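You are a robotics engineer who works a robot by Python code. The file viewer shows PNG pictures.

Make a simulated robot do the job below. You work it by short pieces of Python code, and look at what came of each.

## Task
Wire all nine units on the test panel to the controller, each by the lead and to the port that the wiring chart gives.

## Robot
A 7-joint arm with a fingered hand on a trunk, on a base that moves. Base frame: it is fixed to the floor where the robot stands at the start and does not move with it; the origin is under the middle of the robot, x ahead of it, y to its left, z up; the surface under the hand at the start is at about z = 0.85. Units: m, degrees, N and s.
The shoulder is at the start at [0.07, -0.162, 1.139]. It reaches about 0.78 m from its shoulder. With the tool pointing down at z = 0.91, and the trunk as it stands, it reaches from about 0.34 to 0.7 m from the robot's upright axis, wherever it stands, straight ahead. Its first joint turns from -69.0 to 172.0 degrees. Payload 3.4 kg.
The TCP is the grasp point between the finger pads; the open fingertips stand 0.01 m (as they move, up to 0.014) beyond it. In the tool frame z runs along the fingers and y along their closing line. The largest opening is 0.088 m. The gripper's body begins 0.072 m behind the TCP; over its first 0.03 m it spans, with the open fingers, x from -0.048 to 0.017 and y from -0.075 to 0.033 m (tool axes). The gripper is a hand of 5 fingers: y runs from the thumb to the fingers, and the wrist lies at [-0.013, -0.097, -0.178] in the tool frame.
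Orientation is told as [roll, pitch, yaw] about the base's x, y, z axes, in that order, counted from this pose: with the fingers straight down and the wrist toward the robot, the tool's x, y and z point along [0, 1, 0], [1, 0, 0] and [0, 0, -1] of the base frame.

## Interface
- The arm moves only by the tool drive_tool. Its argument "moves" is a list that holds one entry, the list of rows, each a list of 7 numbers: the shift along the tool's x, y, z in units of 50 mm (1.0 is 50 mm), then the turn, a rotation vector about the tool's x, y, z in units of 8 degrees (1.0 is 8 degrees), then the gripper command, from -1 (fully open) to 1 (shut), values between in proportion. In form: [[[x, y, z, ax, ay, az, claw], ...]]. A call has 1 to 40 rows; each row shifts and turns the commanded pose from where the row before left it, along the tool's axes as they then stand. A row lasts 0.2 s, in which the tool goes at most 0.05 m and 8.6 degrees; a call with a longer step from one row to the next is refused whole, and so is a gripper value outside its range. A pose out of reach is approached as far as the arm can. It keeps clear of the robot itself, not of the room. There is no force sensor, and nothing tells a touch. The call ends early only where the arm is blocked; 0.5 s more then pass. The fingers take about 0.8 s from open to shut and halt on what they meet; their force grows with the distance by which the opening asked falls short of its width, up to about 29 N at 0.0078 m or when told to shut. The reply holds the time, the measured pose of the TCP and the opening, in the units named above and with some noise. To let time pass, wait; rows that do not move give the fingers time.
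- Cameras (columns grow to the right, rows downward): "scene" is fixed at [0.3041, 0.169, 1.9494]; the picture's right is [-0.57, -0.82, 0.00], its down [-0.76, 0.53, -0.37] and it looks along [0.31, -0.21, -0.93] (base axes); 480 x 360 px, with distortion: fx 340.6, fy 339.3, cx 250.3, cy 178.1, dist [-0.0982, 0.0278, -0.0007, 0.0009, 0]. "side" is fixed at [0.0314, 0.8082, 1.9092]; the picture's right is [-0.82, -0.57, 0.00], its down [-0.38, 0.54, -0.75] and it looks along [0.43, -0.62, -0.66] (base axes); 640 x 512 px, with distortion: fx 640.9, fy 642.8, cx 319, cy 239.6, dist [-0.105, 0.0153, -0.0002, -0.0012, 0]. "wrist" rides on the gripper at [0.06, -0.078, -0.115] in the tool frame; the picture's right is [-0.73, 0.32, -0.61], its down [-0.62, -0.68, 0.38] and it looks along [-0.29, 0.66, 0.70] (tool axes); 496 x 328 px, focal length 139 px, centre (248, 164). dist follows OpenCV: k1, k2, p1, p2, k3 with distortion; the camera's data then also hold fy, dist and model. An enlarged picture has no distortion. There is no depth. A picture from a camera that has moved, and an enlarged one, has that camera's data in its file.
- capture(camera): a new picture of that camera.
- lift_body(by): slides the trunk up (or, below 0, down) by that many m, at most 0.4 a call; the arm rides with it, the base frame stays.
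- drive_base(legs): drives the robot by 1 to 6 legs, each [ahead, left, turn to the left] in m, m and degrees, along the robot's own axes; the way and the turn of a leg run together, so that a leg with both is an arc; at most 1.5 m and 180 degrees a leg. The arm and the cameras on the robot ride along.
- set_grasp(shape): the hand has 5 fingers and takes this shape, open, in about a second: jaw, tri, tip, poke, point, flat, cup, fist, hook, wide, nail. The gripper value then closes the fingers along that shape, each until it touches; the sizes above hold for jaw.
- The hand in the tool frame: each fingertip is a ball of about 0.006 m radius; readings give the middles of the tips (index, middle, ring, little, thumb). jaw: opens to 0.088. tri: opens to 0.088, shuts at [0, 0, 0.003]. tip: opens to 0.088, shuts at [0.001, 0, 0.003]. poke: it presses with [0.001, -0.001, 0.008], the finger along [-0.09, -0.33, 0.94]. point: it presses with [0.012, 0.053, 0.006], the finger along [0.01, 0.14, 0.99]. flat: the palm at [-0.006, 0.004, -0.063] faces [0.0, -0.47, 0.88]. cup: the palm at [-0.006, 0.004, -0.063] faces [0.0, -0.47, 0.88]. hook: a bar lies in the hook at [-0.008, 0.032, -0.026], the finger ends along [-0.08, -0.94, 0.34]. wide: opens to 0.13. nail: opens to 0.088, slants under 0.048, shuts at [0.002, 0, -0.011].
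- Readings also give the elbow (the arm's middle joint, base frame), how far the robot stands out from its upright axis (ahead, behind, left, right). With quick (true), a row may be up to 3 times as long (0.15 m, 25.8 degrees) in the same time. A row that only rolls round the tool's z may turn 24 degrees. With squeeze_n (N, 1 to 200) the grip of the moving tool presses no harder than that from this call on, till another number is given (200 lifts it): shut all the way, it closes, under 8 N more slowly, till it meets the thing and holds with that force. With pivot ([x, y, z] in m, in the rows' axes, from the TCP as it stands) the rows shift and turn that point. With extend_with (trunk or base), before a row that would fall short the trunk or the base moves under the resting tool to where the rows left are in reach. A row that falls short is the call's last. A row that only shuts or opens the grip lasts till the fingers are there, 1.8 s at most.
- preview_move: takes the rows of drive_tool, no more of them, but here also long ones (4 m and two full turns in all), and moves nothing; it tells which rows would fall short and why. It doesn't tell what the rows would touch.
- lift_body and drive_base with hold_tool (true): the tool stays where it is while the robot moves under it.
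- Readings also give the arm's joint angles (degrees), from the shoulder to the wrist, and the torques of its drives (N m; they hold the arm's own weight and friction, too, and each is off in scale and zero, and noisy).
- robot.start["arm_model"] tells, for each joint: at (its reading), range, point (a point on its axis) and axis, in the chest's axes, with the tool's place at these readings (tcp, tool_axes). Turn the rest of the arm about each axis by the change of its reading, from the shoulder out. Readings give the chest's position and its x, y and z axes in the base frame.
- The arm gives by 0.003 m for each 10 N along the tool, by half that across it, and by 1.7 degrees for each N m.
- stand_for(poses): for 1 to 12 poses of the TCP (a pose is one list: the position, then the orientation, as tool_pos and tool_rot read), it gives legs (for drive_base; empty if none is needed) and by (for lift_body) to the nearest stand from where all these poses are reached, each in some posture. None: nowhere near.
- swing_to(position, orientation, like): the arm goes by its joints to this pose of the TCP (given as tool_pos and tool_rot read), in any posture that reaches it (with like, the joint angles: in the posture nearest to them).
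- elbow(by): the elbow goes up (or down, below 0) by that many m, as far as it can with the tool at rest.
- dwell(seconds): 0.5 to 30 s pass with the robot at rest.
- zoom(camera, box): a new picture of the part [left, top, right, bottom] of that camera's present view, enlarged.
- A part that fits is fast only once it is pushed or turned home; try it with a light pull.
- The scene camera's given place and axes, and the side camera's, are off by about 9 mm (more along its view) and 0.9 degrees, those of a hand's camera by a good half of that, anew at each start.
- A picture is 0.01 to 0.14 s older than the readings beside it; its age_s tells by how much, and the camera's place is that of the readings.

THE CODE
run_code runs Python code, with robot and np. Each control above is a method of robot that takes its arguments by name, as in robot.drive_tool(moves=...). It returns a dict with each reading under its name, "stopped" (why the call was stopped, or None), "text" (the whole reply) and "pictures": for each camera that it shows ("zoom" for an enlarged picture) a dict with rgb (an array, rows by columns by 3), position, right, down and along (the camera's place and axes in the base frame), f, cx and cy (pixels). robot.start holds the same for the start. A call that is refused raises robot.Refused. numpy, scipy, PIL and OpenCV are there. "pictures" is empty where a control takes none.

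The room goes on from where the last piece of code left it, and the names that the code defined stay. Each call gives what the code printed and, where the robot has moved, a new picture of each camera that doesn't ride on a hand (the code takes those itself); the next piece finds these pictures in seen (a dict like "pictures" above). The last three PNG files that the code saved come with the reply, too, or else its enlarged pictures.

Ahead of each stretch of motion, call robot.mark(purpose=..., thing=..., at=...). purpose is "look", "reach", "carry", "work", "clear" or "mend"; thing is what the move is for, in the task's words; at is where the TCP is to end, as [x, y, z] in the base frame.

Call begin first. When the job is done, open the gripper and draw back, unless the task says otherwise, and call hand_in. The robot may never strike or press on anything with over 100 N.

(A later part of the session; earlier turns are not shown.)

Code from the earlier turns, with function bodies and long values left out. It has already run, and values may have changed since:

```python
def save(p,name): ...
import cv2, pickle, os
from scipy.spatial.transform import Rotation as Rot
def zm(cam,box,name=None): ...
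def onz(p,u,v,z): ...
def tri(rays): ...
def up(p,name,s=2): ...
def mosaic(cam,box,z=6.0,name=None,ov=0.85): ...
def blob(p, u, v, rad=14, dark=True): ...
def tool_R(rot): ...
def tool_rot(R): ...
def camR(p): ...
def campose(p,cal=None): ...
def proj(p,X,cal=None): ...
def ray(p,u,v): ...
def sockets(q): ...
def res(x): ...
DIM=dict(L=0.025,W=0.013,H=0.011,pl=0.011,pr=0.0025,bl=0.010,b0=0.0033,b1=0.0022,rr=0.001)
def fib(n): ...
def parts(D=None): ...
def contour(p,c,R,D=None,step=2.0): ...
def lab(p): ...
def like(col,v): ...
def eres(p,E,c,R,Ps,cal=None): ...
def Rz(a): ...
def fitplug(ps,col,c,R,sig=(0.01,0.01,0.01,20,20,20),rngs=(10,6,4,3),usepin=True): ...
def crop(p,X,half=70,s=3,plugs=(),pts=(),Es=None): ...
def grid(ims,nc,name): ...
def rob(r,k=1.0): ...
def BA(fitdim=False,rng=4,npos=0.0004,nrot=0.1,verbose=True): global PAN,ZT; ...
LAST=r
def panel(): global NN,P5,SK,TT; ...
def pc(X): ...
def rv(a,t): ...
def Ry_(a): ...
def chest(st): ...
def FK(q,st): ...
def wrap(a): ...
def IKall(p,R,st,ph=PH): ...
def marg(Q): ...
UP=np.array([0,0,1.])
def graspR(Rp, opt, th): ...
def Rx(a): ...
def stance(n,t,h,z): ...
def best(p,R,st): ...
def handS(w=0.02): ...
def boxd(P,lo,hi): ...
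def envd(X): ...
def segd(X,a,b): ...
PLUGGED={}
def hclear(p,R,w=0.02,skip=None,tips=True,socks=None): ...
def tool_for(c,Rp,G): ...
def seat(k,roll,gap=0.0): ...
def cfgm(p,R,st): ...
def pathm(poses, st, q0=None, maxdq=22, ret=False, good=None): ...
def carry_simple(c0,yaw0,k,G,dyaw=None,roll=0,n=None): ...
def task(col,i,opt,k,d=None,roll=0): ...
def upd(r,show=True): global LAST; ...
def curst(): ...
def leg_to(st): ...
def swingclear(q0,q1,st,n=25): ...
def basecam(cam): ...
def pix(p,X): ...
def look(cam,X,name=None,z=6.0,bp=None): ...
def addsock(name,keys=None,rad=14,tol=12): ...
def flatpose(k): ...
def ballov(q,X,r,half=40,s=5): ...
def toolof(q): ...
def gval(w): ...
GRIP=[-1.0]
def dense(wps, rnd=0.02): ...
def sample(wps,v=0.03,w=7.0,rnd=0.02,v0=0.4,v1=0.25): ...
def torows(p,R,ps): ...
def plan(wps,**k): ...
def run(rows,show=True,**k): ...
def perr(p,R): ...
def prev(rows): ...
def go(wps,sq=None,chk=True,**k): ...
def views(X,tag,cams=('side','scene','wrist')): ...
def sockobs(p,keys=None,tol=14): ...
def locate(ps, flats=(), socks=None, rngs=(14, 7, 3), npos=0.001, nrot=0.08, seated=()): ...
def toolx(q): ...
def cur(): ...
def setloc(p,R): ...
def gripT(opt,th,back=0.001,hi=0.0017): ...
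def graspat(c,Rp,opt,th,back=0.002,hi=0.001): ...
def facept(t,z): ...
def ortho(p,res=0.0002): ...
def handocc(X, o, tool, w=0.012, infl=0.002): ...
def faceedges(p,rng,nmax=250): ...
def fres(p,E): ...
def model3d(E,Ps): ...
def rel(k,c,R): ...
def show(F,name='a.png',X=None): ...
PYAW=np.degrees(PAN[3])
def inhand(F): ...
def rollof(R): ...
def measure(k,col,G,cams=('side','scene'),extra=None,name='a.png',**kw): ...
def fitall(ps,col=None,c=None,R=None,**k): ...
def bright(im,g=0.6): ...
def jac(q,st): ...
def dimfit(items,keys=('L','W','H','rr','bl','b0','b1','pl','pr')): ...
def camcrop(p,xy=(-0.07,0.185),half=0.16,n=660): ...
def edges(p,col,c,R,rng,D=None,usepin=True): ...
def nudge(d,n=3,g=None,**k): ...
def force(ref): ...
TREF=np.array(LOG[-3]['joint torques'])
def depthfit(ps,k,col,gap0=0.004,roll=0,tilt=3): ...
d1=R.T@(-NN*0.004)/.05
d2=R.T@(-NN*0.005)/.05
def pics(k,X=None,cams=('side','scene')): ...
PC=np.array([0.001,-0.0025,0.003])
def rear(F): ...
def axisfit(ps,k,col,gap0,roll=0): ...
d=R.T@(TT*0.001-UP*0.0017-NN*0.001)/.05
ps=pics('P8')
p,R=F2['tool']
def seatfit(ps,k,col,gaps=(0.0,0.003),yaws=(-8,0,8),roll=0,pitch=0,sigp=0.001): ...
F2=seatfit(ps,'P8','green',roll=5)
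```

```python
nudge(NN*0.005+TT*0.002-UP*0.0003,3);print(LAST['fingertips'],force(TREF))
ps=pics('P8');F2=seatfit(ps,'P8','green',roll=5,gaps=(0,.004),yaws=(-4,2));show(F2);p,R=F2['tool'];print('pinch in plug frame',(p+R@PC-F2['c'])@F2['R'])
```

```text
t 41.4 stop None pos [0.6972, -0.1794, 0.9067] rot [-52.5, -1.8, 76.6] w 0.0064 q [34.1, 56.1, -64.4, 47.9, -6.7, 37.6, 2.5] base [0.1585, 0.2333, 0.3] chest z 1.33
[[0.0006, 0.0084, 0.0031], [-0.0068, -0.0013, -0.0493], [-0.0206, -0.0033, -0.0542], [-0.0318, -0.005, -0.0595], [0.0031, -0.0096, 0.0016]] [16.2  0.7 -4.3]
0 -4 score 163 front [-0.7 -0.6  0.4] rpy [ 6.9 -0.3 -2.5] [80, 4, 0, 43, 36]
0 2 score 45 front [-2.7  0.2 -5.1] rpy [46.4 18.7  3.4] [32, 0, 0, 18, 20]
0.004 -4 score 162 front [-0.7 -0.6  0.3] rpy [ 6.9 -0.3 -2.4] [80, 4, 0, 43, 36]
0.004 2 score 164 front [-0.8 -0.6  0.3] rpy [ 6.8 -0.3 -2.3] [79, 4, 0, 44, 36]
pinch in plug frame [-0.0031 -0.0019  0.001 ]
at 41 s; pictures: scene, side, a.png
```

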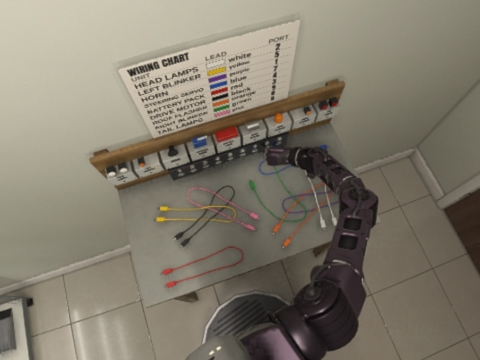

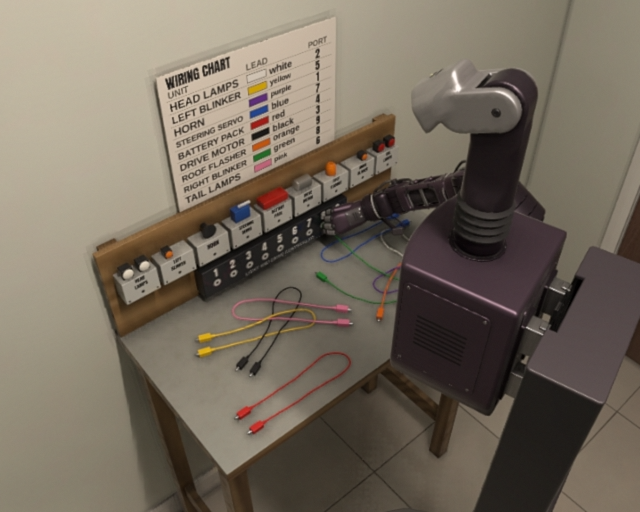

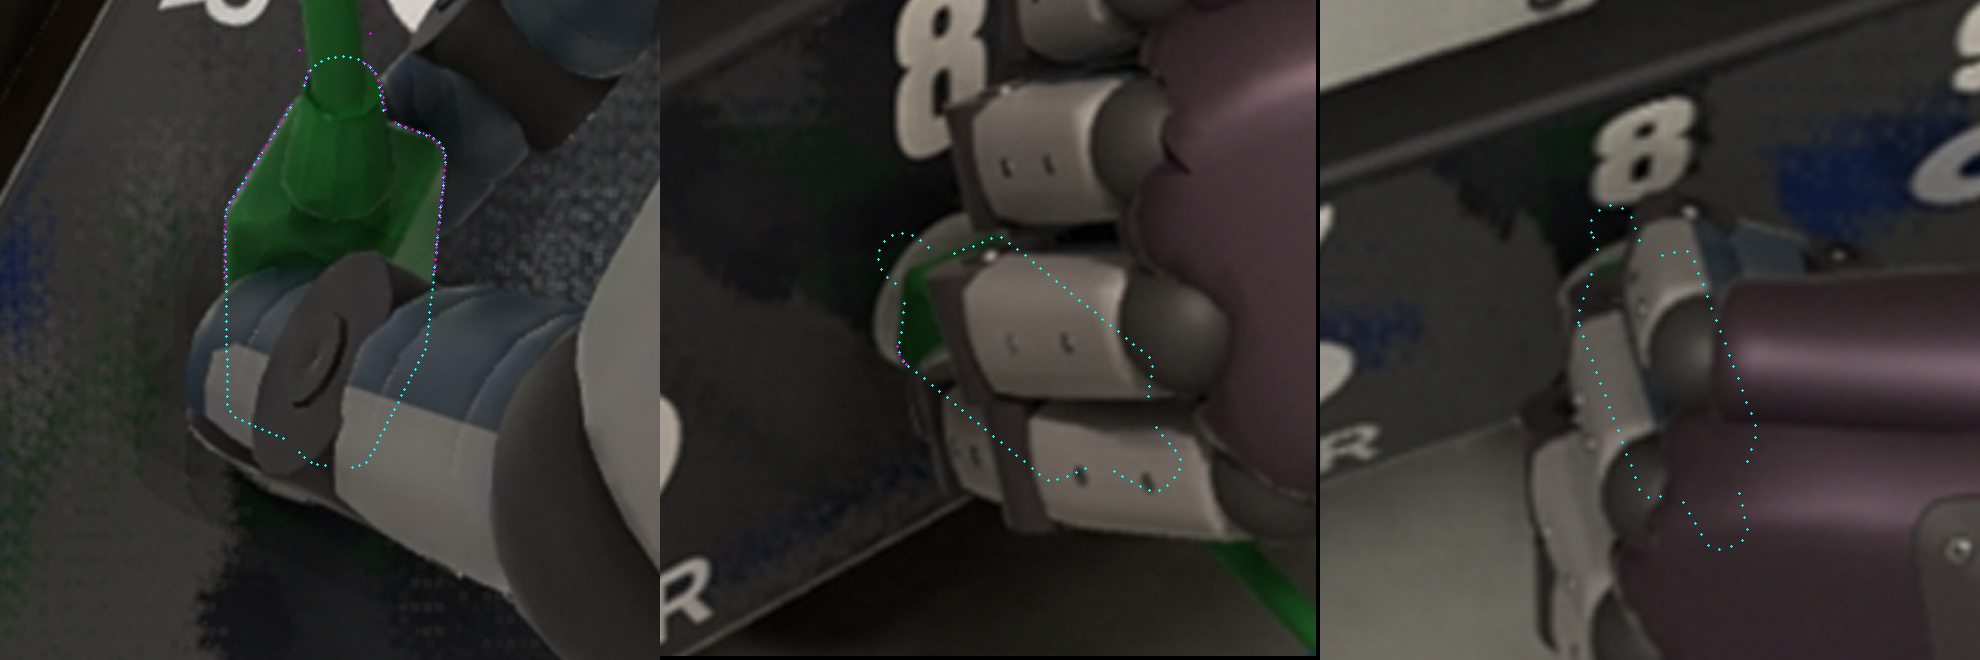

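```python
nudge(NN*0.0035+TT*0.0008,2);print(LAST['fingertips'][4],force(TREF))
ps=pics('P8');F2=seatfit(ps,'P8','green',roll=6,gaps=(0,.002),yaws=(-2,));p1=F2['tool'][0]
nudge(-NN*0.0185,5);print(LAST['fingertips'][4],force(TREF))
ps=pics('P8');F2=seatfit(ps,'P8','green',roll=6,gaps=(0,.002),yaws=(-2,));show(F2);p,R=F2['tool'];print('pinch in plug frame',(p+R@PC-F2['c'])@F2['R'],(p-p1)@NN)
```

```text
t 42.1 stop None pos [0.6994, -0.1802, 0.9074] rot [-52.5, -1.7, 76.6] w 0.0072 q [35.1, 55.2, -64.9, 45.6, -7.3, 38.9, 3.0] base [0.1584, 0.2334, 0.3] chest z 1.3311
[0.0045, -0.0105, 0.0024] [21.5 -0.3 -5.6]
0 -2 score 161 front [-1.4  0.6  0.6] rpy [ 6.  -0.6 -0.4] [82, 0, 0, 32, 52]
0.002 -2 score 164 front [-1.5  0.7  0.6] rpy [ 6.  -0.5 -0.3] [82, 0, 0, 33, 54]
t 43.5 stop None pos [0.695, -0.18, 0.9055] rot [-52.6, -1.8, 76.0] w 0.0065 q [31.7, 57.9, -62.8, 51.9, -5.4, 35.1, 1.2] base [0.1588, 0.2333, 0.3] chest z 1.3293
[0.0008, -0.0087, 0.002] [-5.6 -1.2 -2.3]
0 -2 score 75 front [ 1.   1.1 -3.2] rpy [ 5.  10.8 -0.6] [19, 20, 1, 3, 8]
0.002 -2 score 177 front [-0.8 -0.3  0. ] rpy [ 3.  -3.9 -0.6] [74, 21, 0, 25, 39]
pinch in plug frame [-0.005  -0.0024  0.0001] -0.0038307610114438114
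at 43 s; pictures: scene, side, a.png
```

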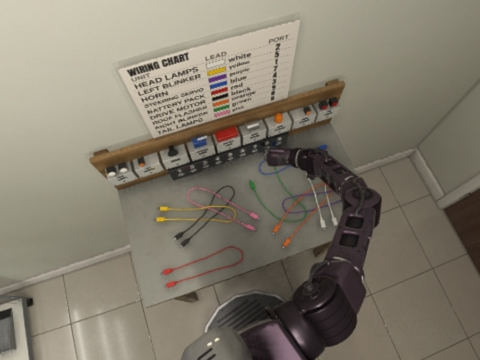

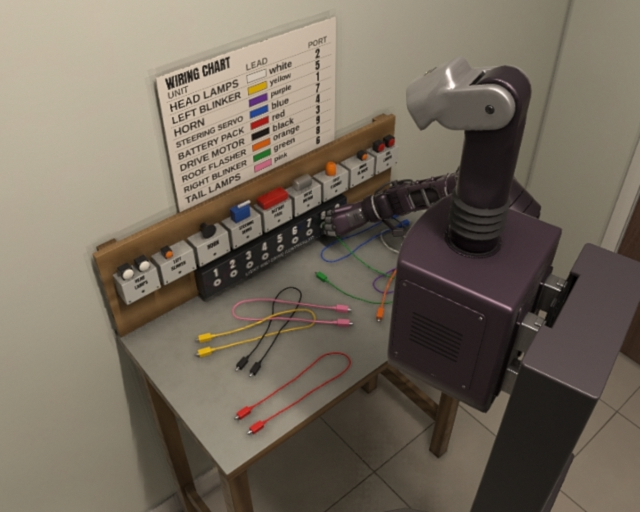

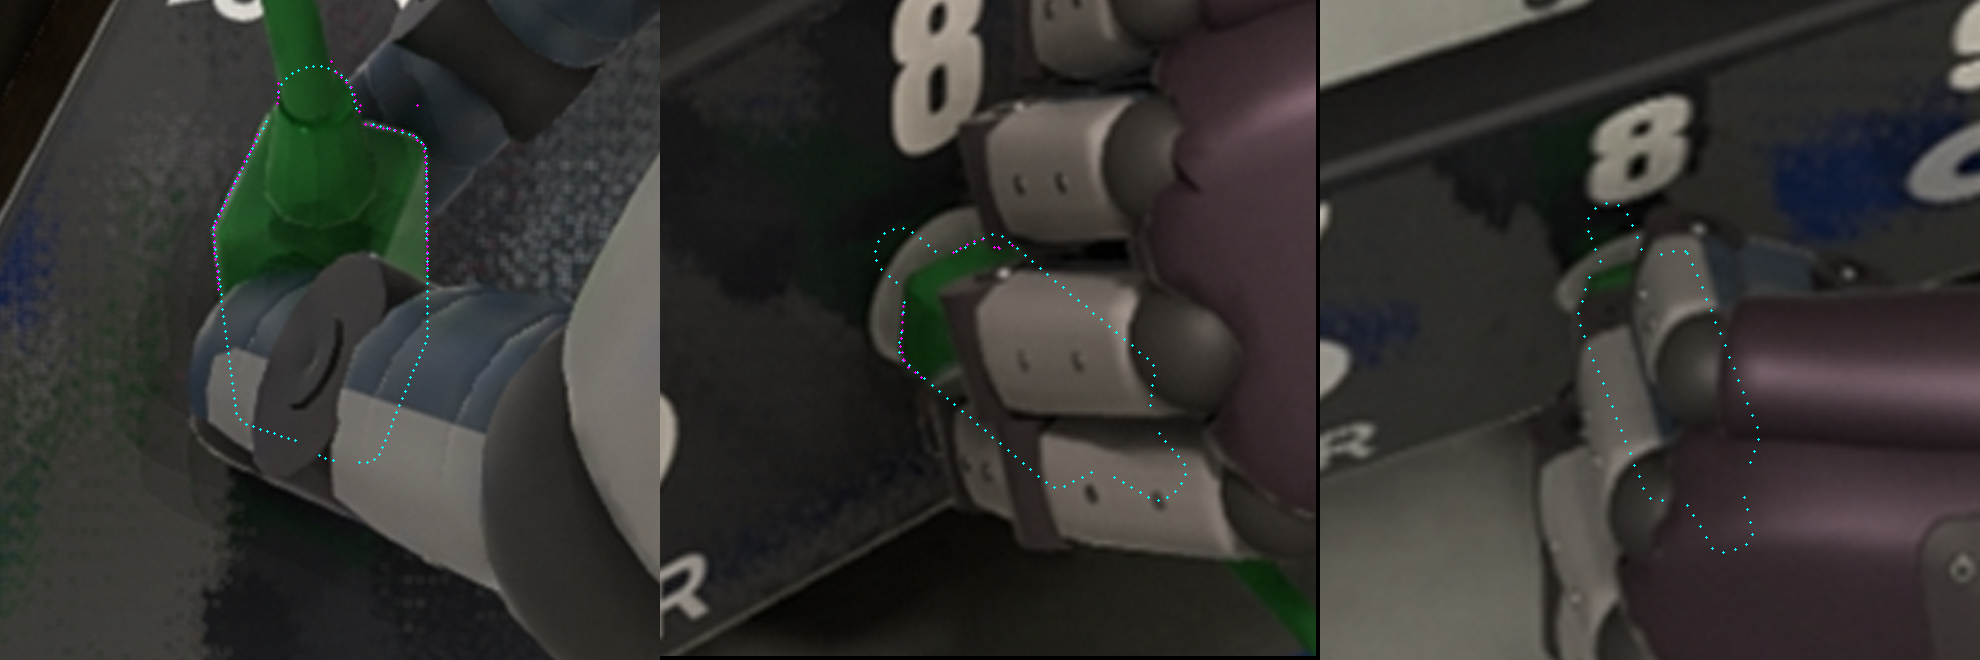

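```python
def clearpath(ps,w=0.03,skip=None,step=1):
    o=[(*hclear(p,R,w,skip=skip),i) for i,(p,R,g) in enumerate(ps)];return min(o)
def check(ps,q0=None,st=None,w=0.03,skip=None):
    m,qs=pathm([(p,R) for p,R,g in ps],st or curst(),q0=np.array(LAST['joint angles']) if q0 is None else q0,maxdq=25,ret=True,good=20)
    print('rows',len(ps),'clear %.4f sphere %d row %d'%clearpath(ps,w,skip),'margin',round(m),None if qs is None else qs[-1].round());return qs
setloc(p,R);PLUGGED['P8']='green'
BACK=0.005;TH={'A':33,'B':52}
cb,Rb=flatpose(('blue',0));pg,Rg,G=graspat(cb,Rb,'B',TH['B'],BACK,0.0012)
W=gval(.03)
wp=[(p+NN*.003-NN*.035+UP*.04,R,W),(pg+UP*.09-NN*.05-TT*.03,Rg,W),(pg+UP*.05,Rg,W),(pg+UP*.018,Rg,W)]
ps,rows=plan(wp);qs=check(ps,skip='P8');print(prev(rows))
pa,Ra=tool_for(*seat('P7',0,0.02),G)
wp2=[(pg,Rg,1),(pg+UP*.05-NN*.01,Rg),(pa-NN*.045+UP*.035+TT*.03,Ra),(pa-NN*.018,Ra),(pa,Ra)]
ps2=sample(wp2,v=.025);check(ps2,qs[-1] if qs is not None else None)
allp=ps[1::2]+[ps[-1]]+ps2[::2]+[ps2[-1]];print(len(allp),prev(torows(p,R,allp)))
```

```text
rows 20 clear 0.0113 sphere 17 row 17 margin 20 [ 22.  33.  -1.  44. -32. -41.  18.]
every row is in reach
rows 20 clear 0.0101 sphere 6 row 19 margin 30 [ 11.  51. -25.  70. -58.  28.  36.]
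22 every row is in reach
at 43 s; pictures: scene, side
```

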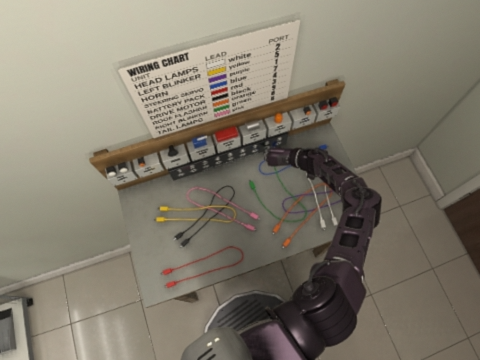

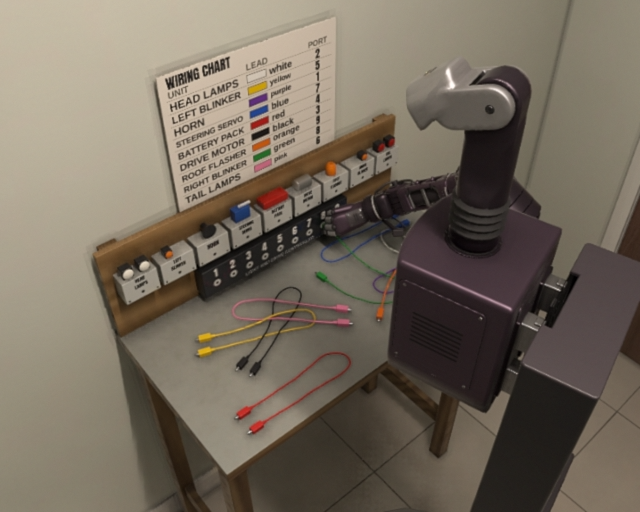

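```python
def release(unload=0.0035,w=0.026):
    p,R=cur();robot.mark(purpose='clear',thing='seated plug',at=[float(a) for a in p-NN*.03+UP*.04])
    run([[*(R.T@NN*unload/.05).tolist(),0,0,0,1.0],[0,0,0,0,0,0,gval(w)]],show=False);setloc(p+NN*0.001,R)
release()
robot.mark(purpose='reach',thing='plug of the blue lead',at=[float(a) for a in pg])
go(wp);print(LAST['fingertips'])
def premeasure(col,c,R,cams=('side','scene'),sig=(.004,.004,.0003,1,1,5),face=None,known=(),name='a.png',rngs=(16,10,5,3,2.5)):
    bp=basecam('wrist');ps=[look('wrist',c,z=5,bp=bp)]+[look(cm,c) for cm in cams]
    for X in (face if face is not None else []):ps.append(look('wrist',X,z=3.5,bp=bp))
    F=fitall(ps,col,c,R,sig=sig,rngs=rngs,known=known,front=1);F['ps']=ps;setloc(*F['tool'])
    print('plug moved mm',((F['c']-c)@R*1e3).round(1),'turned',Rot.from_matrix(R.T@F['R']).as_euler('xyz',degrees=True).round(1));show(F,name);return F
F=premeasure('blue',cb,Rb,face=[SK['U9']]);print(F['tool'][0]-wp[-1][0])
def checkseat(k,col,roll=0,name='b.png'):
    c,R=seat(k,roll,0.0007);ps=[look('side',c),look('scene',c)];F=fitall(ps,col,c,R,sig=(.002,.001,.001,15,4,4),rngs=(8,5,3,2.5),quiet=True)
    d=(pc(F['c']+F['R'][:,0]*DIM['L']/2)-pc(SK[k]))*1e3;print(k,col,'front',d.round(2),'rpy',Rot.from_matrix(Rz(-PYAW)@F['R']).as_euler('xyz',degrees=True).round(1),[len(E) for p,E in F['Es']])
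    grid([crop(ps[0],c,60,5,[(F['c'],F['R'])]),crop(ps[0],c,60,5),crop(ps[1],c,50,6,[(F['c'],F['R'])])],3,name);return F
checkseat('P8','green',3)
```

```text
t 49.4 stop None pos [0.6188, -0.362, 0.8772] rot [-52.0, 0.1, -19.8] w 0.0314 q [22.5, 28.7, 9.7, 44.5, -38.7, -38.4, 11.8] base [0.1585, 0.2333, 0.3] chest z 1.3295
err n,t,z mm [-2.23 -0.69 -2.9 ] rot [0.09 0.19 0.05]
[[0.0011, 0.0206, 0.0033], [-0.0081, -0.0029, -0.0398], [-0.0209, -0.005, -0.0469], [-0.0289, -0.0069, -0.0522], [-0.0001, -0.0222, 0.0025]]
cam shift [-0.26  0.7   1.03] sd [0.33 0.31 0.65] face [(0, None), (0, None)]
plug [('wrist', 121, 0.11), ('side', 0, None), ('scene', 42, 0.07), ('wrist', 0, None)] sd [0.14 0.26 0.29 0.64 0.31 0.4 ]
plug moved mm [ 0.1  0.1 -0.1] turned [-0.  -0.2  0.2]
[-0.0018  0.0013 -0.0014]
P8 green front [-0.8   0.04 -0.27] rpy [ 1.2 -2.3 -0.3] [90, 65]
at 49 s; pictures: scene, side, a.png, b.png
```

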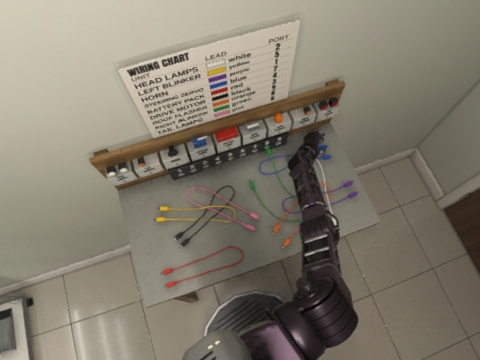

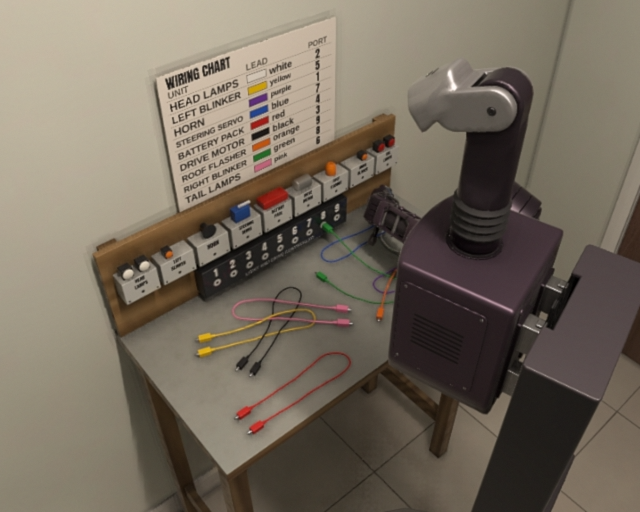

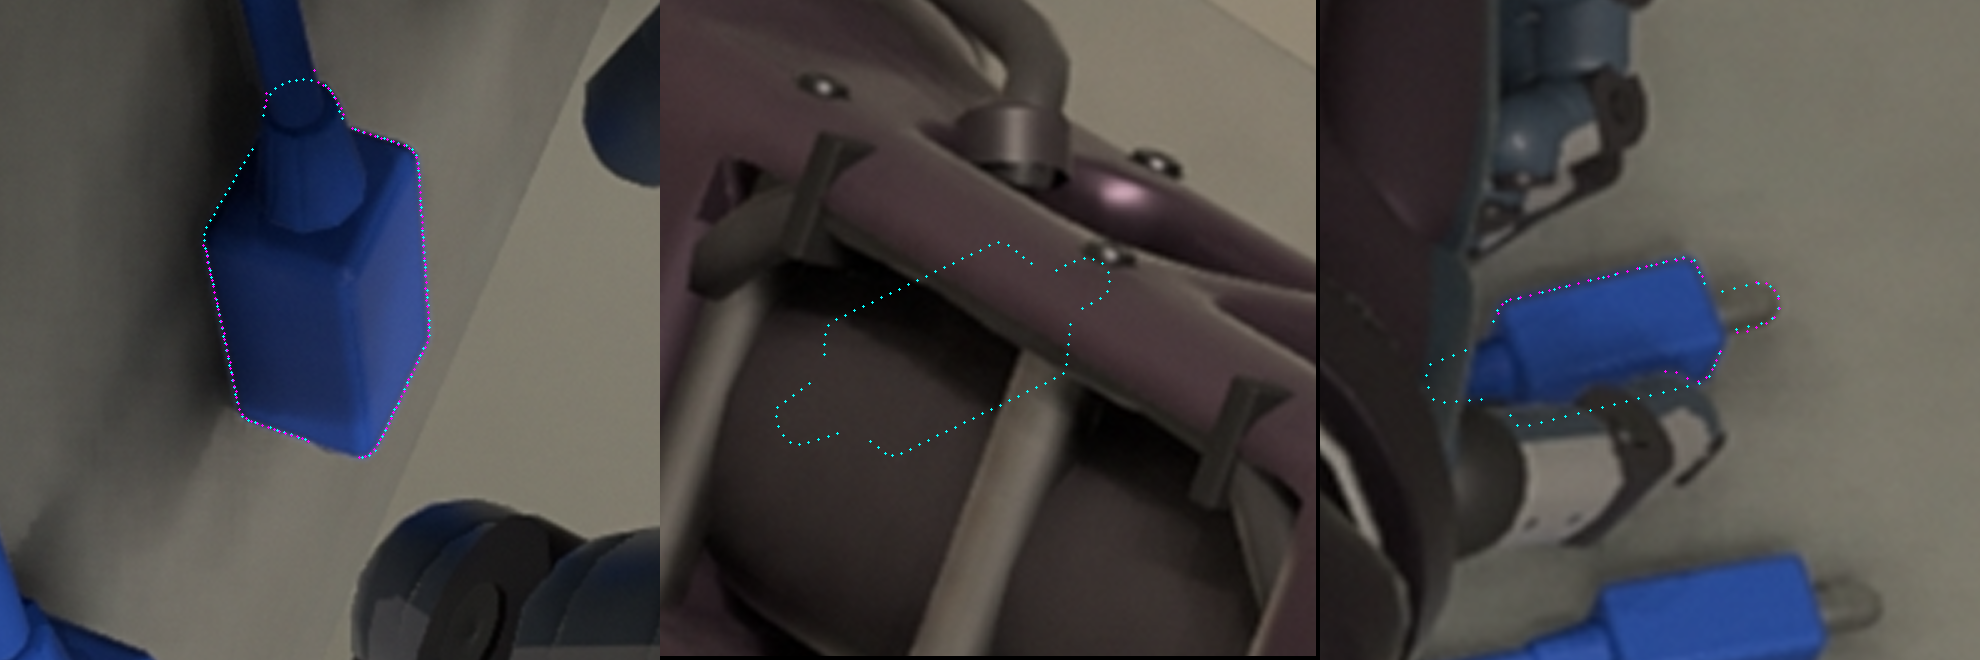

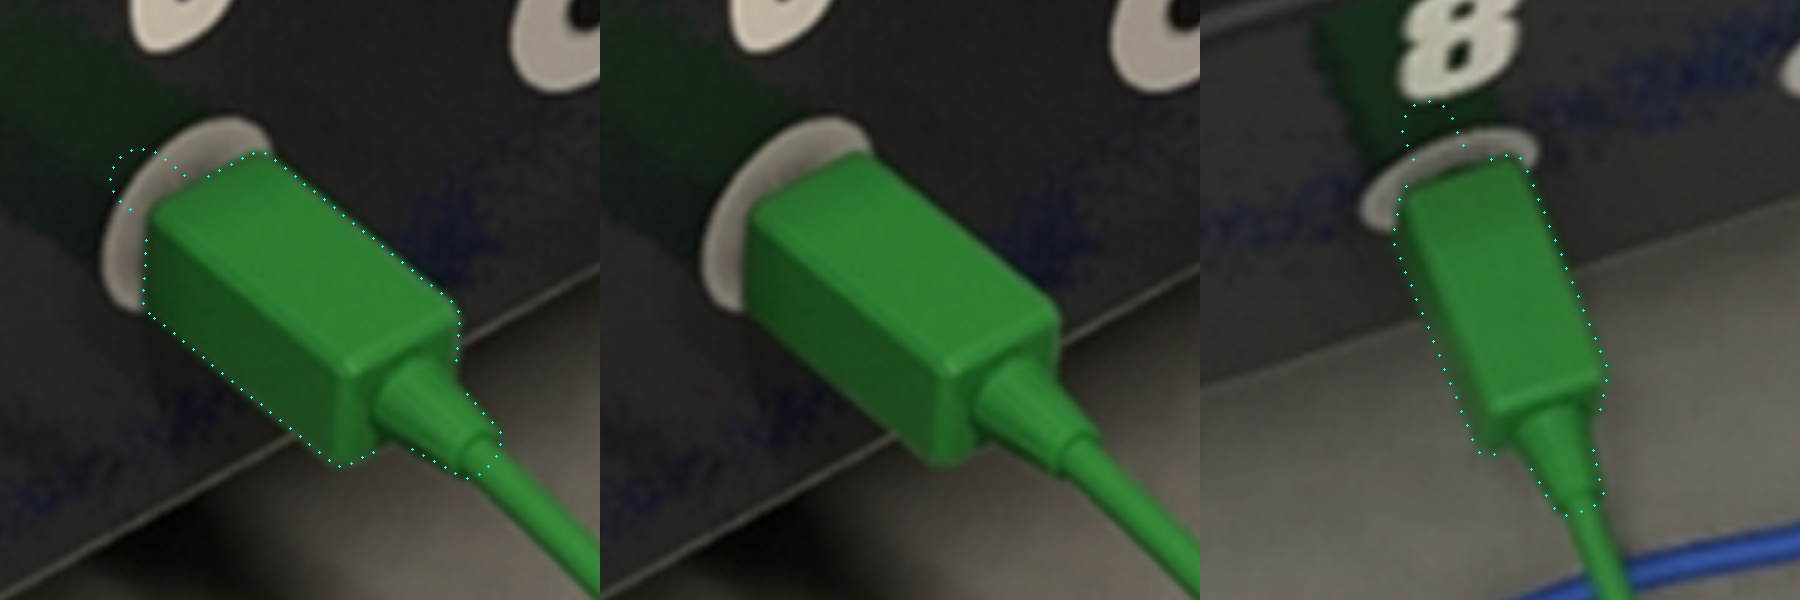

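```python
def blend(target,k=0.7):
    p,R=cur();setloc(target[0]+k*(p-target[0]),target[1]@Rot.from_rotvec(k*Rot.from_matrix(target[1].T@R).as_rotvec()).as_matrix())
def pinch(col,F,opt,th,target,back=None,hi=0.0012,sq=8,flat=True,name='a.png'):
    c,R=F['c'],F['R']
    if flat:R=Rz(np.degrees(np.arctan2(R[1,0],R[0,0])))
    pg,Rg,G=graspat(c,R,opt,th,BACK if back is None else back,hi);blend(target)
    ps,rows=plan([(pg,Rg)],v=0.008);run(rows+[[0,0,0,0,0,0,GRIP[0]],[0,0,0,0,0,0,1.0]],squeeze_n=sq);setloc(pg,Rg)
    print('tips',LAST['fingertips'][0],LAST['fingertips'][4]);w=look('wrist',c,z=5);F2=fitall([w],col,c,R,sig=(.0015,.0015,.0004,6,3,6),rngs=(12,8,4,2.5),quiet=True)
    G2=inhand(F2);print('in hand vs plan mm',((G2[0]-G[0])@G[1]*1e3).round(1),'turned',Rot.from_matrix(G[1].T@G2[1]).as_euler('xyz',degrees=True).round(1),[len(E) for p,E in F2['Es']]);show(F2,name)
    ok=np.abs(Rot.from_matrix(G[1].T@G2[1]).as_euler('xyz',degrees=True)).max()<12 and np.linalg.norm(G2[0]-G[0])<0.005
    return pg,Rg,G2,ok
pg,Rg,G,ok=pinch('blue',F,'B',TH['B'],wp[-1],name='b.png')
if ok:
    robot.mark(purpose='carry',thing='plug of the blue lead to port 7',at=[float(a) for a in tool_for(*seat('P7',0),G)[0]])
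    pa,Ra=tool_for(*seat('P7',0,0.019),G)
    wp=[(pg+UP*.05-NN*.01,Rg),(pa-NN*.045+UP*.04+TT*.04,Ra),(pa-NN*.022+UP*.005,Ra),(pa,Ra)]
    check(plan(wp,v=.022)[0]);go(wp,v=.022)
    F=measure('P7','blue',G)
```

```text
t 52.5 stop None pos [0.6198, -0.3632, 0.863] rot [-51.9, 0.0, -19.7] w 0.0111 q [25.8, 28.6, 8.4, 36.0, -44.6, -34.3, 18.5] base [0.1585, 0.2333, 0.3] chest z 1.3295
tips [0.0014, 0.0086, 0.0031] [0.0, -0.0102, 0.0019]
in hand vs plan mm [-0.4  1.8 -1.2] turned [-1.1 -0.2 -0.5] [48]
rows 21 clear 0.0088 sphere 6 row 20 margin 30 [ 10.  47. -17.  68. -65.  34.  38.]
t 57.1 stop None pos [0.6881, -0.1338, 0.9083] rot [-51.9, -1.1, 75.4] w 0.0104 q [30.1, 61.4, -64.6, 68.2, -1.7, 21.5, -0.5] base [0.1585, 0.2333, 0.3] chest z 1.3295
err n,t,z mm [-1.6   0.93 -0.58] rot [-0.11 -0.1   0.02]
cam shift [ 0.41 -0.14  0.71] sd [0.21 0.23 0.13] face [(317, 0.15), (276, 0.19), (464, 0.14)]
plug [('wrist', 87, 0.31), ('side', 19, 0.07), ('scene', 6, 0.5), ('wrist', 43, 0.17), ('wrist', 39, 0.38)] sd [0.17 0.1  0.07 0.53 0.31 0.59]
tip rel. socket n,t,z mm [-11.12   1.93   0.01] roll,pitch,yaw [ 1.5  1.5 -1.3]
in hand moved mm [-0.6   0.08 -0.52] turned [ 1.5  1.7 -1.2] tips [0.0014, 0.0086, 0.0031] [0.0016, -0.0109, 0.0019]
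at 58 s; pictures: scene, side, b.png, a.png
```

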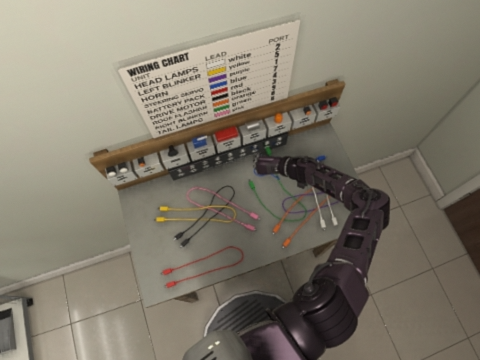

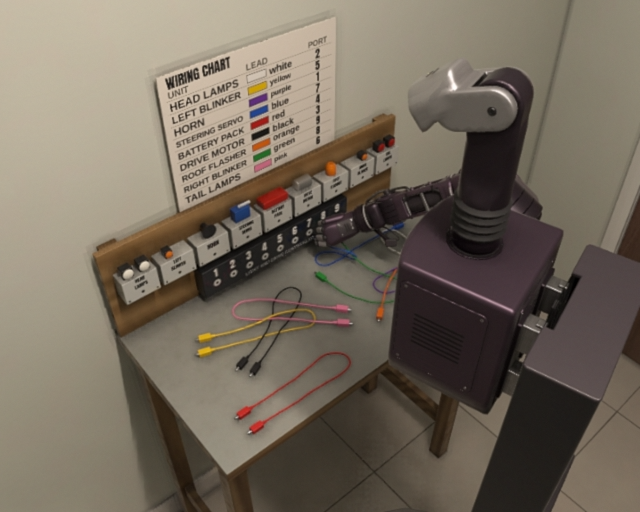

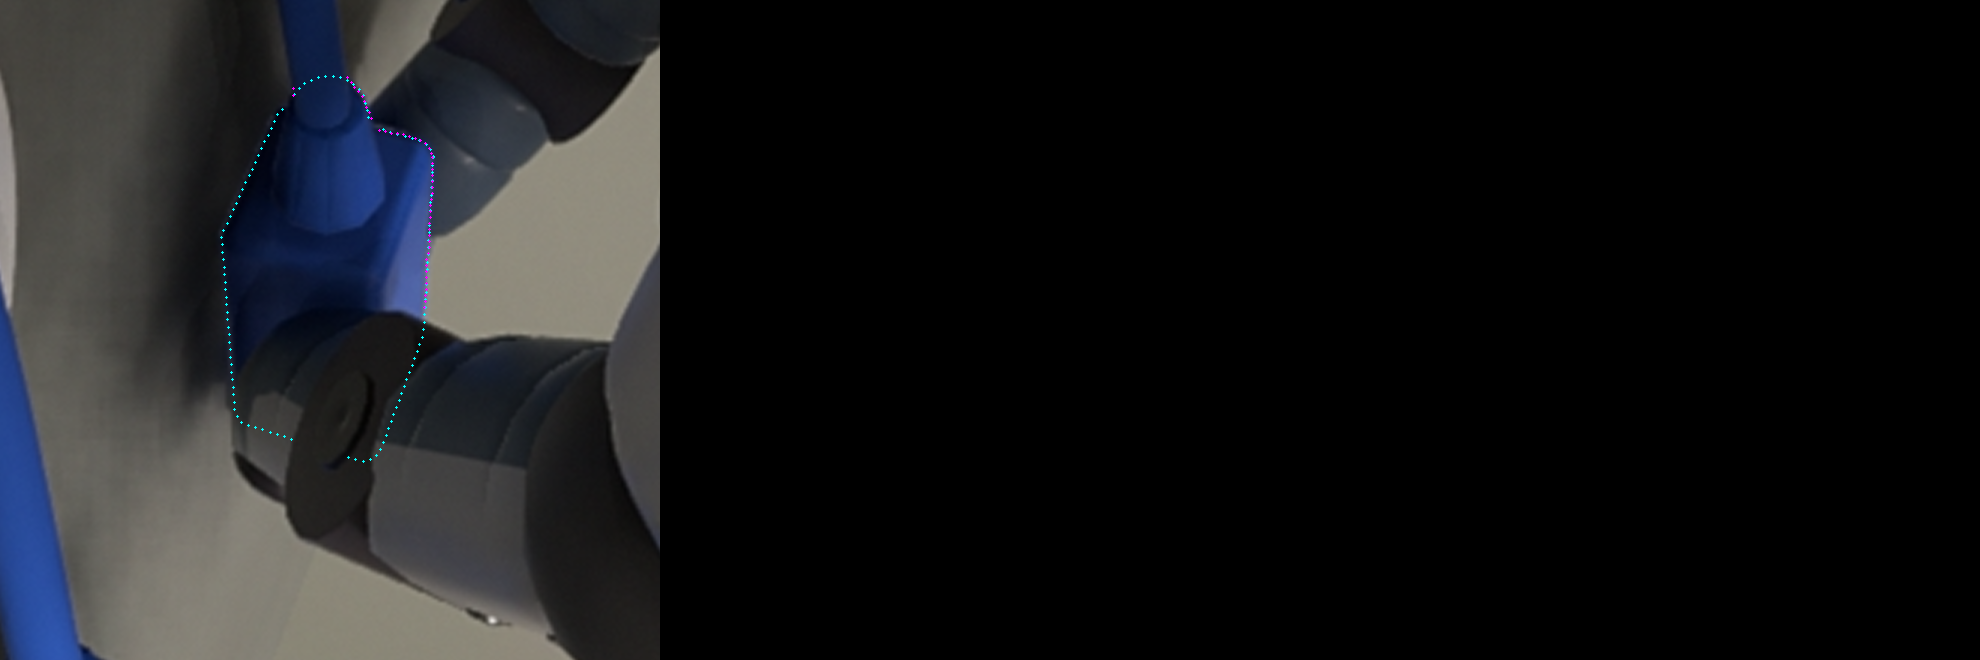

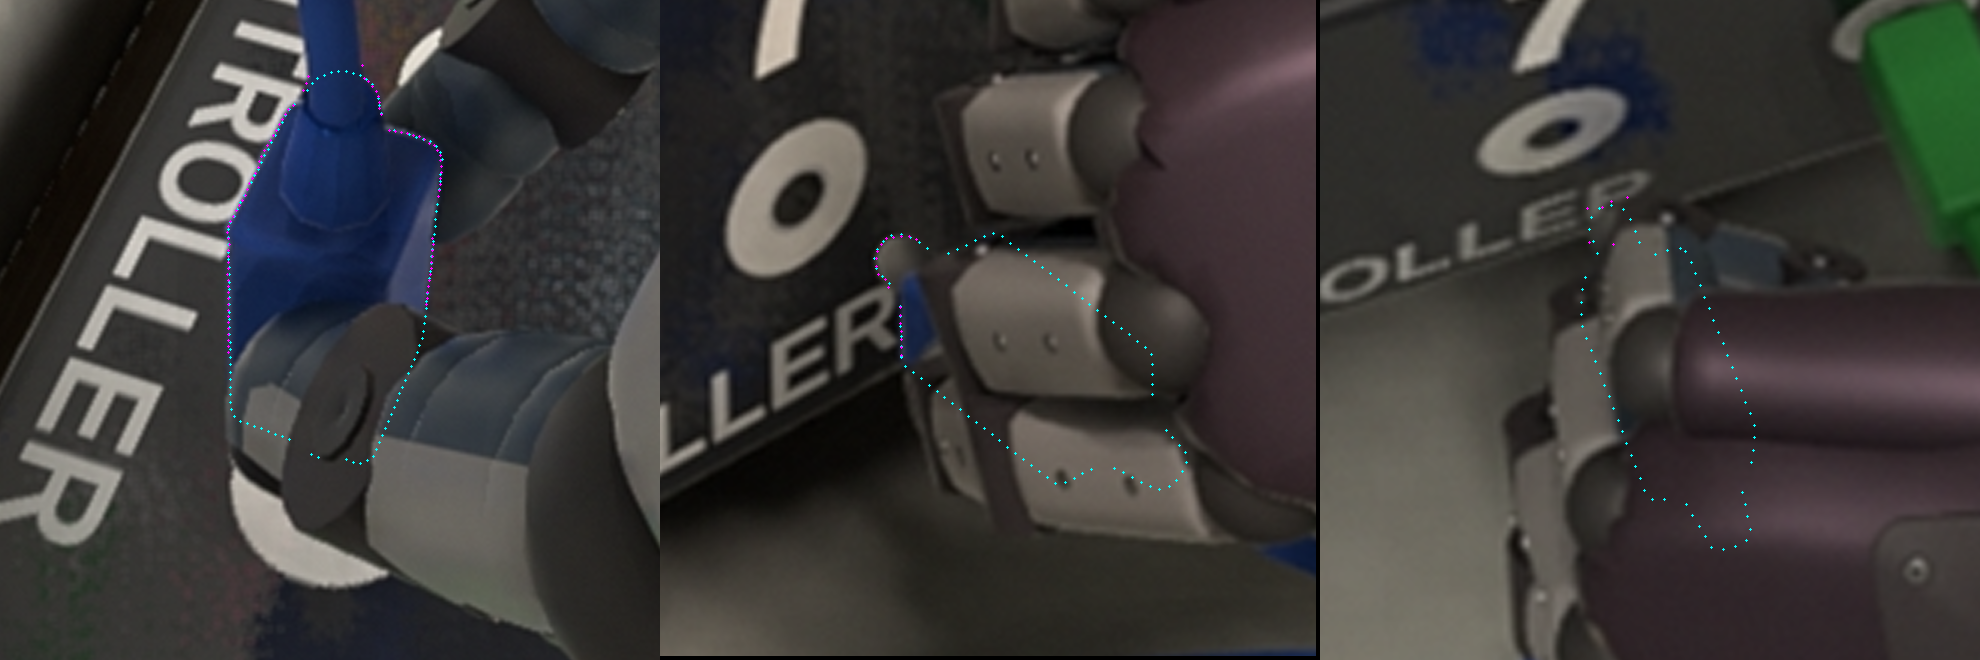

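```python
def toolgap(k,G,ps=None):
    bp=basecam('wrist');ps=ps or [look('wrist',Y,z=4,bp=bp) for Y in(SK[k]-TT*0.1,SK[k]+TT*0.03-UP*.01)]
    p,R=fitall(ps,quiet=True,rngs=(12,6,3))['tool'];c=p+R@G[0];Rp=R@G[1];d=(pc(c+Rp[:,0]*DIM['L']/2)-pc(SK[k]))*1e3;print('front by hand n,t,z',d.round(2));return p,R,d
def enter(k,col,F,gap=0.003):
    global TREF
    TREF=np.array(LAST['joint torques']);setloc(*F['tool']);G=inhand(F);ro=rollof(F['R']);g0=-(pc(F['c'])[0]+DIM['L']/2)
    robot.mark(purpose='work',thing='plug of the %s lead into %s'%(col,sname(k)),at=[float(a) for a in tool_for(*seat(k,ro),G)[0]])
    ps,rows=plan([tool_for(*seat(k,ro,min(0.014,g0-.003)),G),tool_for(*seat(k,ro,gap),G)],v=0.004,rnd=0.002);run(rows)
    print('force',force(TREF),'tips',LAST['fingertips'][0],LAST['fingertips'][4]);return G,ro
UNAME=['head lamps','left blinker','horn','steering servo','battery pack','drive motor','roof flasher','right blinker','tail lamps']
def sname(k):return 'port '+k[1] if k[0]=='P' else 'the '+UNAME[int(k[1])-1]
def state(k,col,G,name='a.png',cams=('side','scene')):
    ps=pics(k,cams=cams);p,R,d=toolgap(k,G,[q for q in ps if q['cam']=='wrist'])
    F=fitall(ps,col,p+R@G[0],R@G[1],sig=(.0015,.001,.001,6,4,4),rngs=(12,8,4,2.5),quiet=True,front=0.006);F['ps']=ps
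    F['d']=(pc(F['c']+F['R'][:,0]*DIM['L']/2)-pc(SK[k]))*1e3;F['rpy']=Rot.from_matrix(Rz(-PYAW)@F['R']).as_euler('xyz',degrees=True);F['hd']=d
    print('front by sight',F['d'].round(2),'rpy',F['rpy'].round(1),[len(E) for p,E in F['Es']]);show(F,name);setloc(*F['tool']);return F
G,ro=enter('P7','blue',F);F=state('P7','blue',G)
```

```text
t 59.8 stop None pos [0.7039, -0.1351, 0.9085] rot [-53.5, -1.1, 76.5] w 0.0117 q [32.5, 58.5, -65.2, 62.3, -3.2, 25.1, -0.6] base [0.1584, 0.2333, 0.3] chest z 1.3297
force [ 4.9 -0.5 -1.3] tips [0.0014, 0.0086, 0.0031] [0.0016, -0.0109, 0.0019]
front by hand n,t,z [-5.89 -0.76  0.74]
front by sight [-7.03 -0.34  0.7 ] rpy [ 0.2  1.3 -1. ] [103, 5, 0, 36, 48]
at 60 s; pictures: scene, side, a.png
```

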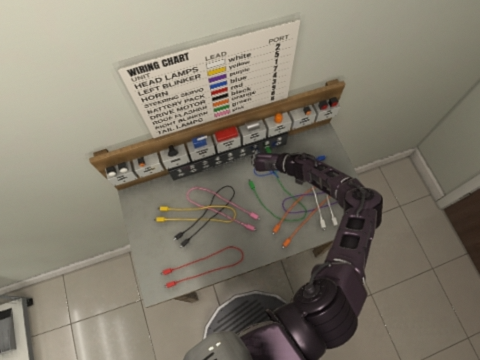

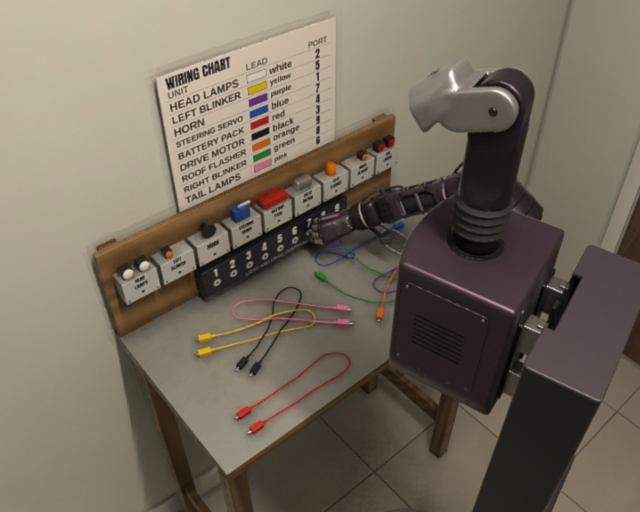

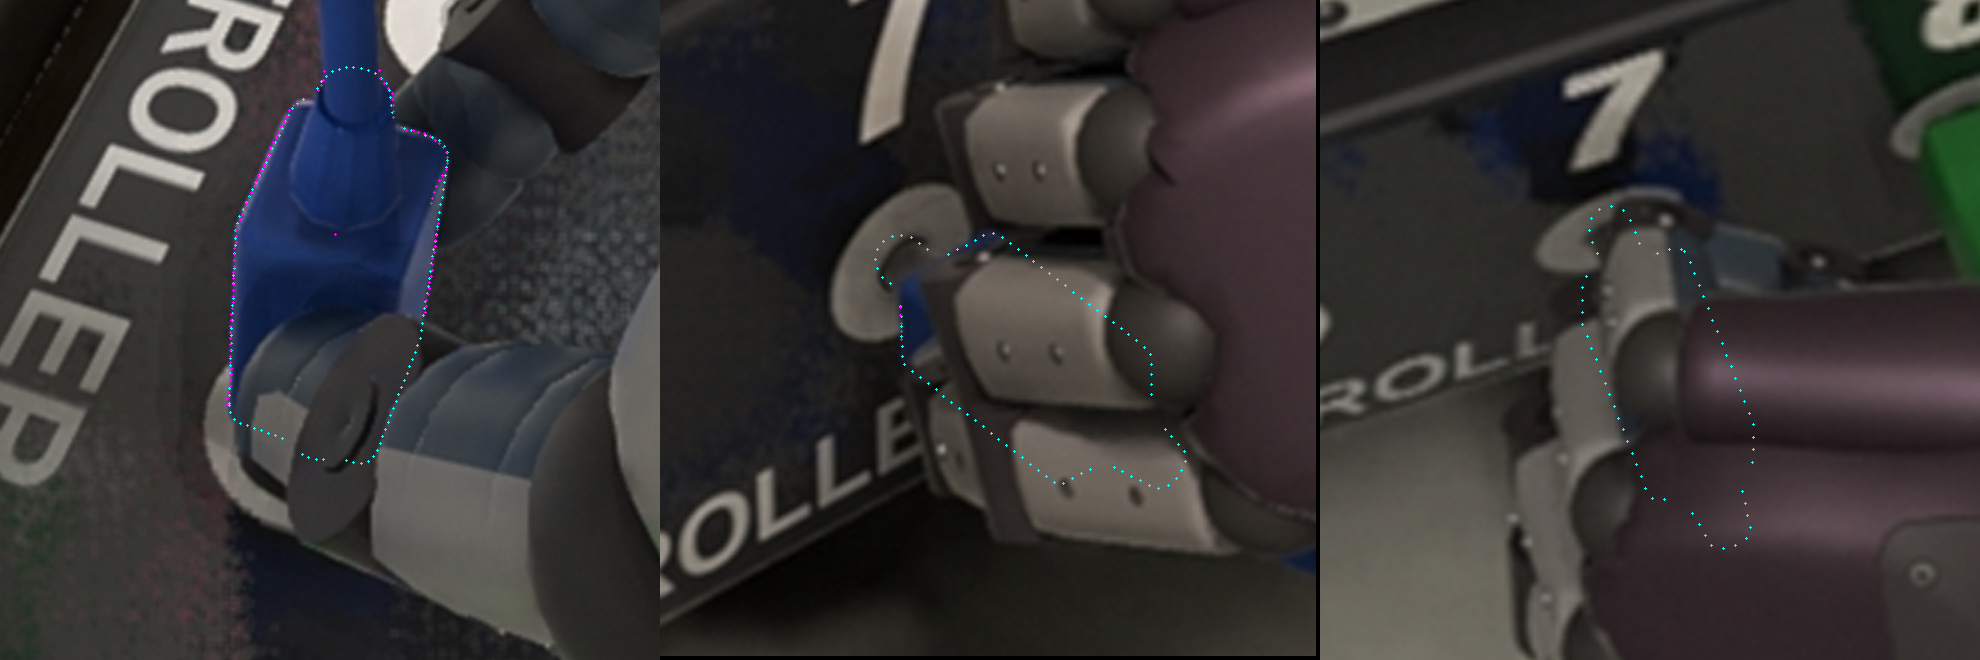

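```python
def press(k,col,F,d=0.0165,lat=(0.0015,-0.001),sq=22,**kw):
    G=inhand(F);p,R=cur();v=R.T@(NN*d+TT*lat[0]+UP*lat[1])/.05;n=5
    run([[0,0,0,0,0,0,1.0]]+[[*(v/n).tolist(),0,0,0,1.0]]*n,squeeze_n=sq);f=force(TREF);print('force',f,'tips',LAST['fingertips'][0],LAST['fingertips'][4])
    F2=state(k,col,G,**kw);F2['f']=f;p,R=F2['tool'];print('pinch in plug frame',((p+R@PC-F2['c'])@F2['R']*1e3).round(1));return F2
F=press('P7','blue',F)
```

```text
t 61.3 stop None pos [0.7114, -0.1385, 0.9091] rot [-53.2, -1.1, 76.8] w 0.0089 q [35.5, 56.1, -67.2, 56.7, -4.8, 28.3, 1.3] base [0.1583, 0.2334, 0.3] chest z 1.3297
force [18.8  0.9 -4.3] tips [0.0014, 0.0086, 0.0031] [0.0021, -0.0105, 0.001]
front by hand n,t,z [1.53 0.64 0.21]
front by sight [-0.78  0.6   0.66] rpy [-0.9 -0.5 -1.1] [96, 0, 0, 30, 56]
pinch in plug frame [-0.4 -1.9  2.5]
at 61 s; pictures: scene, side, a.png
```

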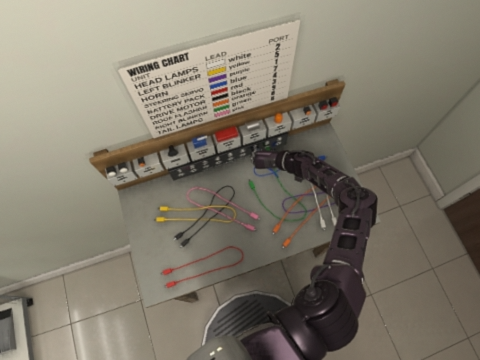

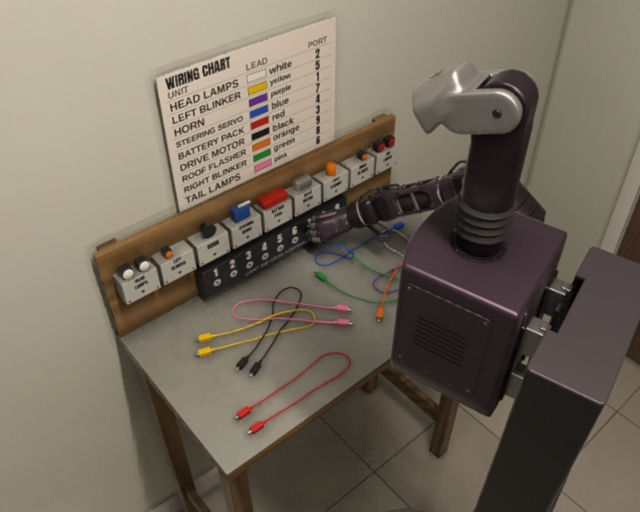

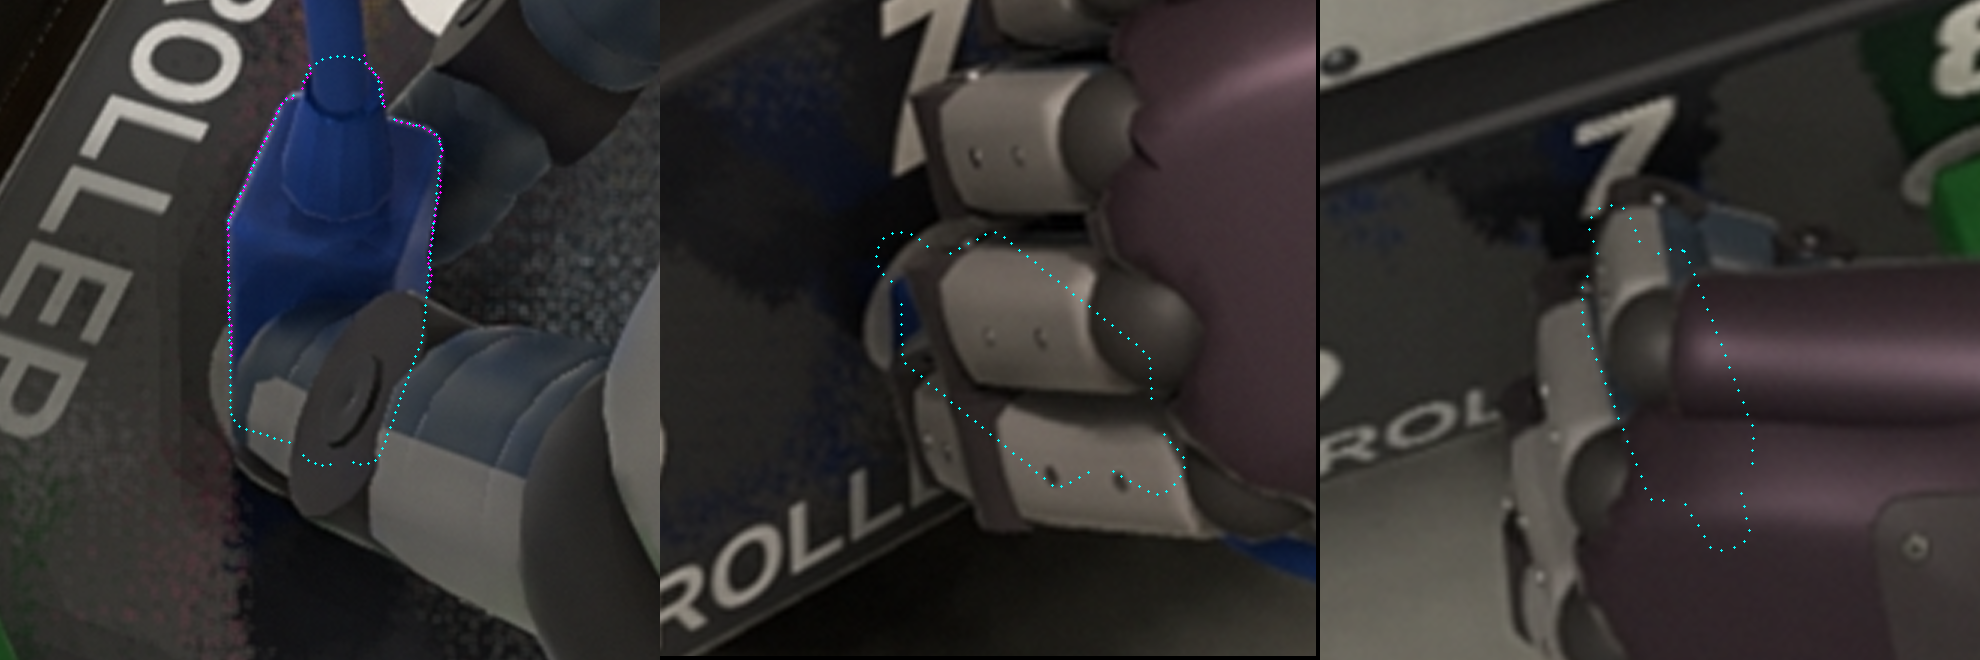

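```python
def pull(k,col,F,pullN=3.5,**kw):
    G=inhand(F);d=(F['f'][0]+pullN)/1460.;nudge(-NN*d,4);f=force(TREF);print('pull force',f)
    F2=state(k,col,G,**kw);F2['f']=f;return F2
F=pull('P7','blue',F);PLUGGED['P7']='blue'
def overview(name='b.png',z=3.2):
    a=zm('scene',[110,110,380,312]);b=zm('side',[130,170,490,458]);grid([cv2.resize(a['rgb'],None,fx=2,fy=2,interpolation=cv2.INTER_CUBIC),cv2.resize(b['rgb'],None,fx=1.5,fy=1.5,interpolation=cv2.INTER_CUBIC)],2,name)
overview()
```

```text
t 62.3 stop None pos [0.7095, -0.1375, 0.9076] rot [-53.5, -1.3, 76.5] w 0.0092 q [33.2, 57.7, -65.3, 60.4, -3.7, 26.3, -0.2] base [0.1588, 0.2333, 0.3] chest z 1.3299
pull force [-1.4  1.3 -0.9]
front by hand n,t,z [-3.4   0.75 -0.09]
front by sight [-1.7   1.01  0.81] rpy [-1.2 -1.1 -0.6] [90, 1, 0, 27, 62]
at 62 s; pictures: scene, side, a.png, b.png
```

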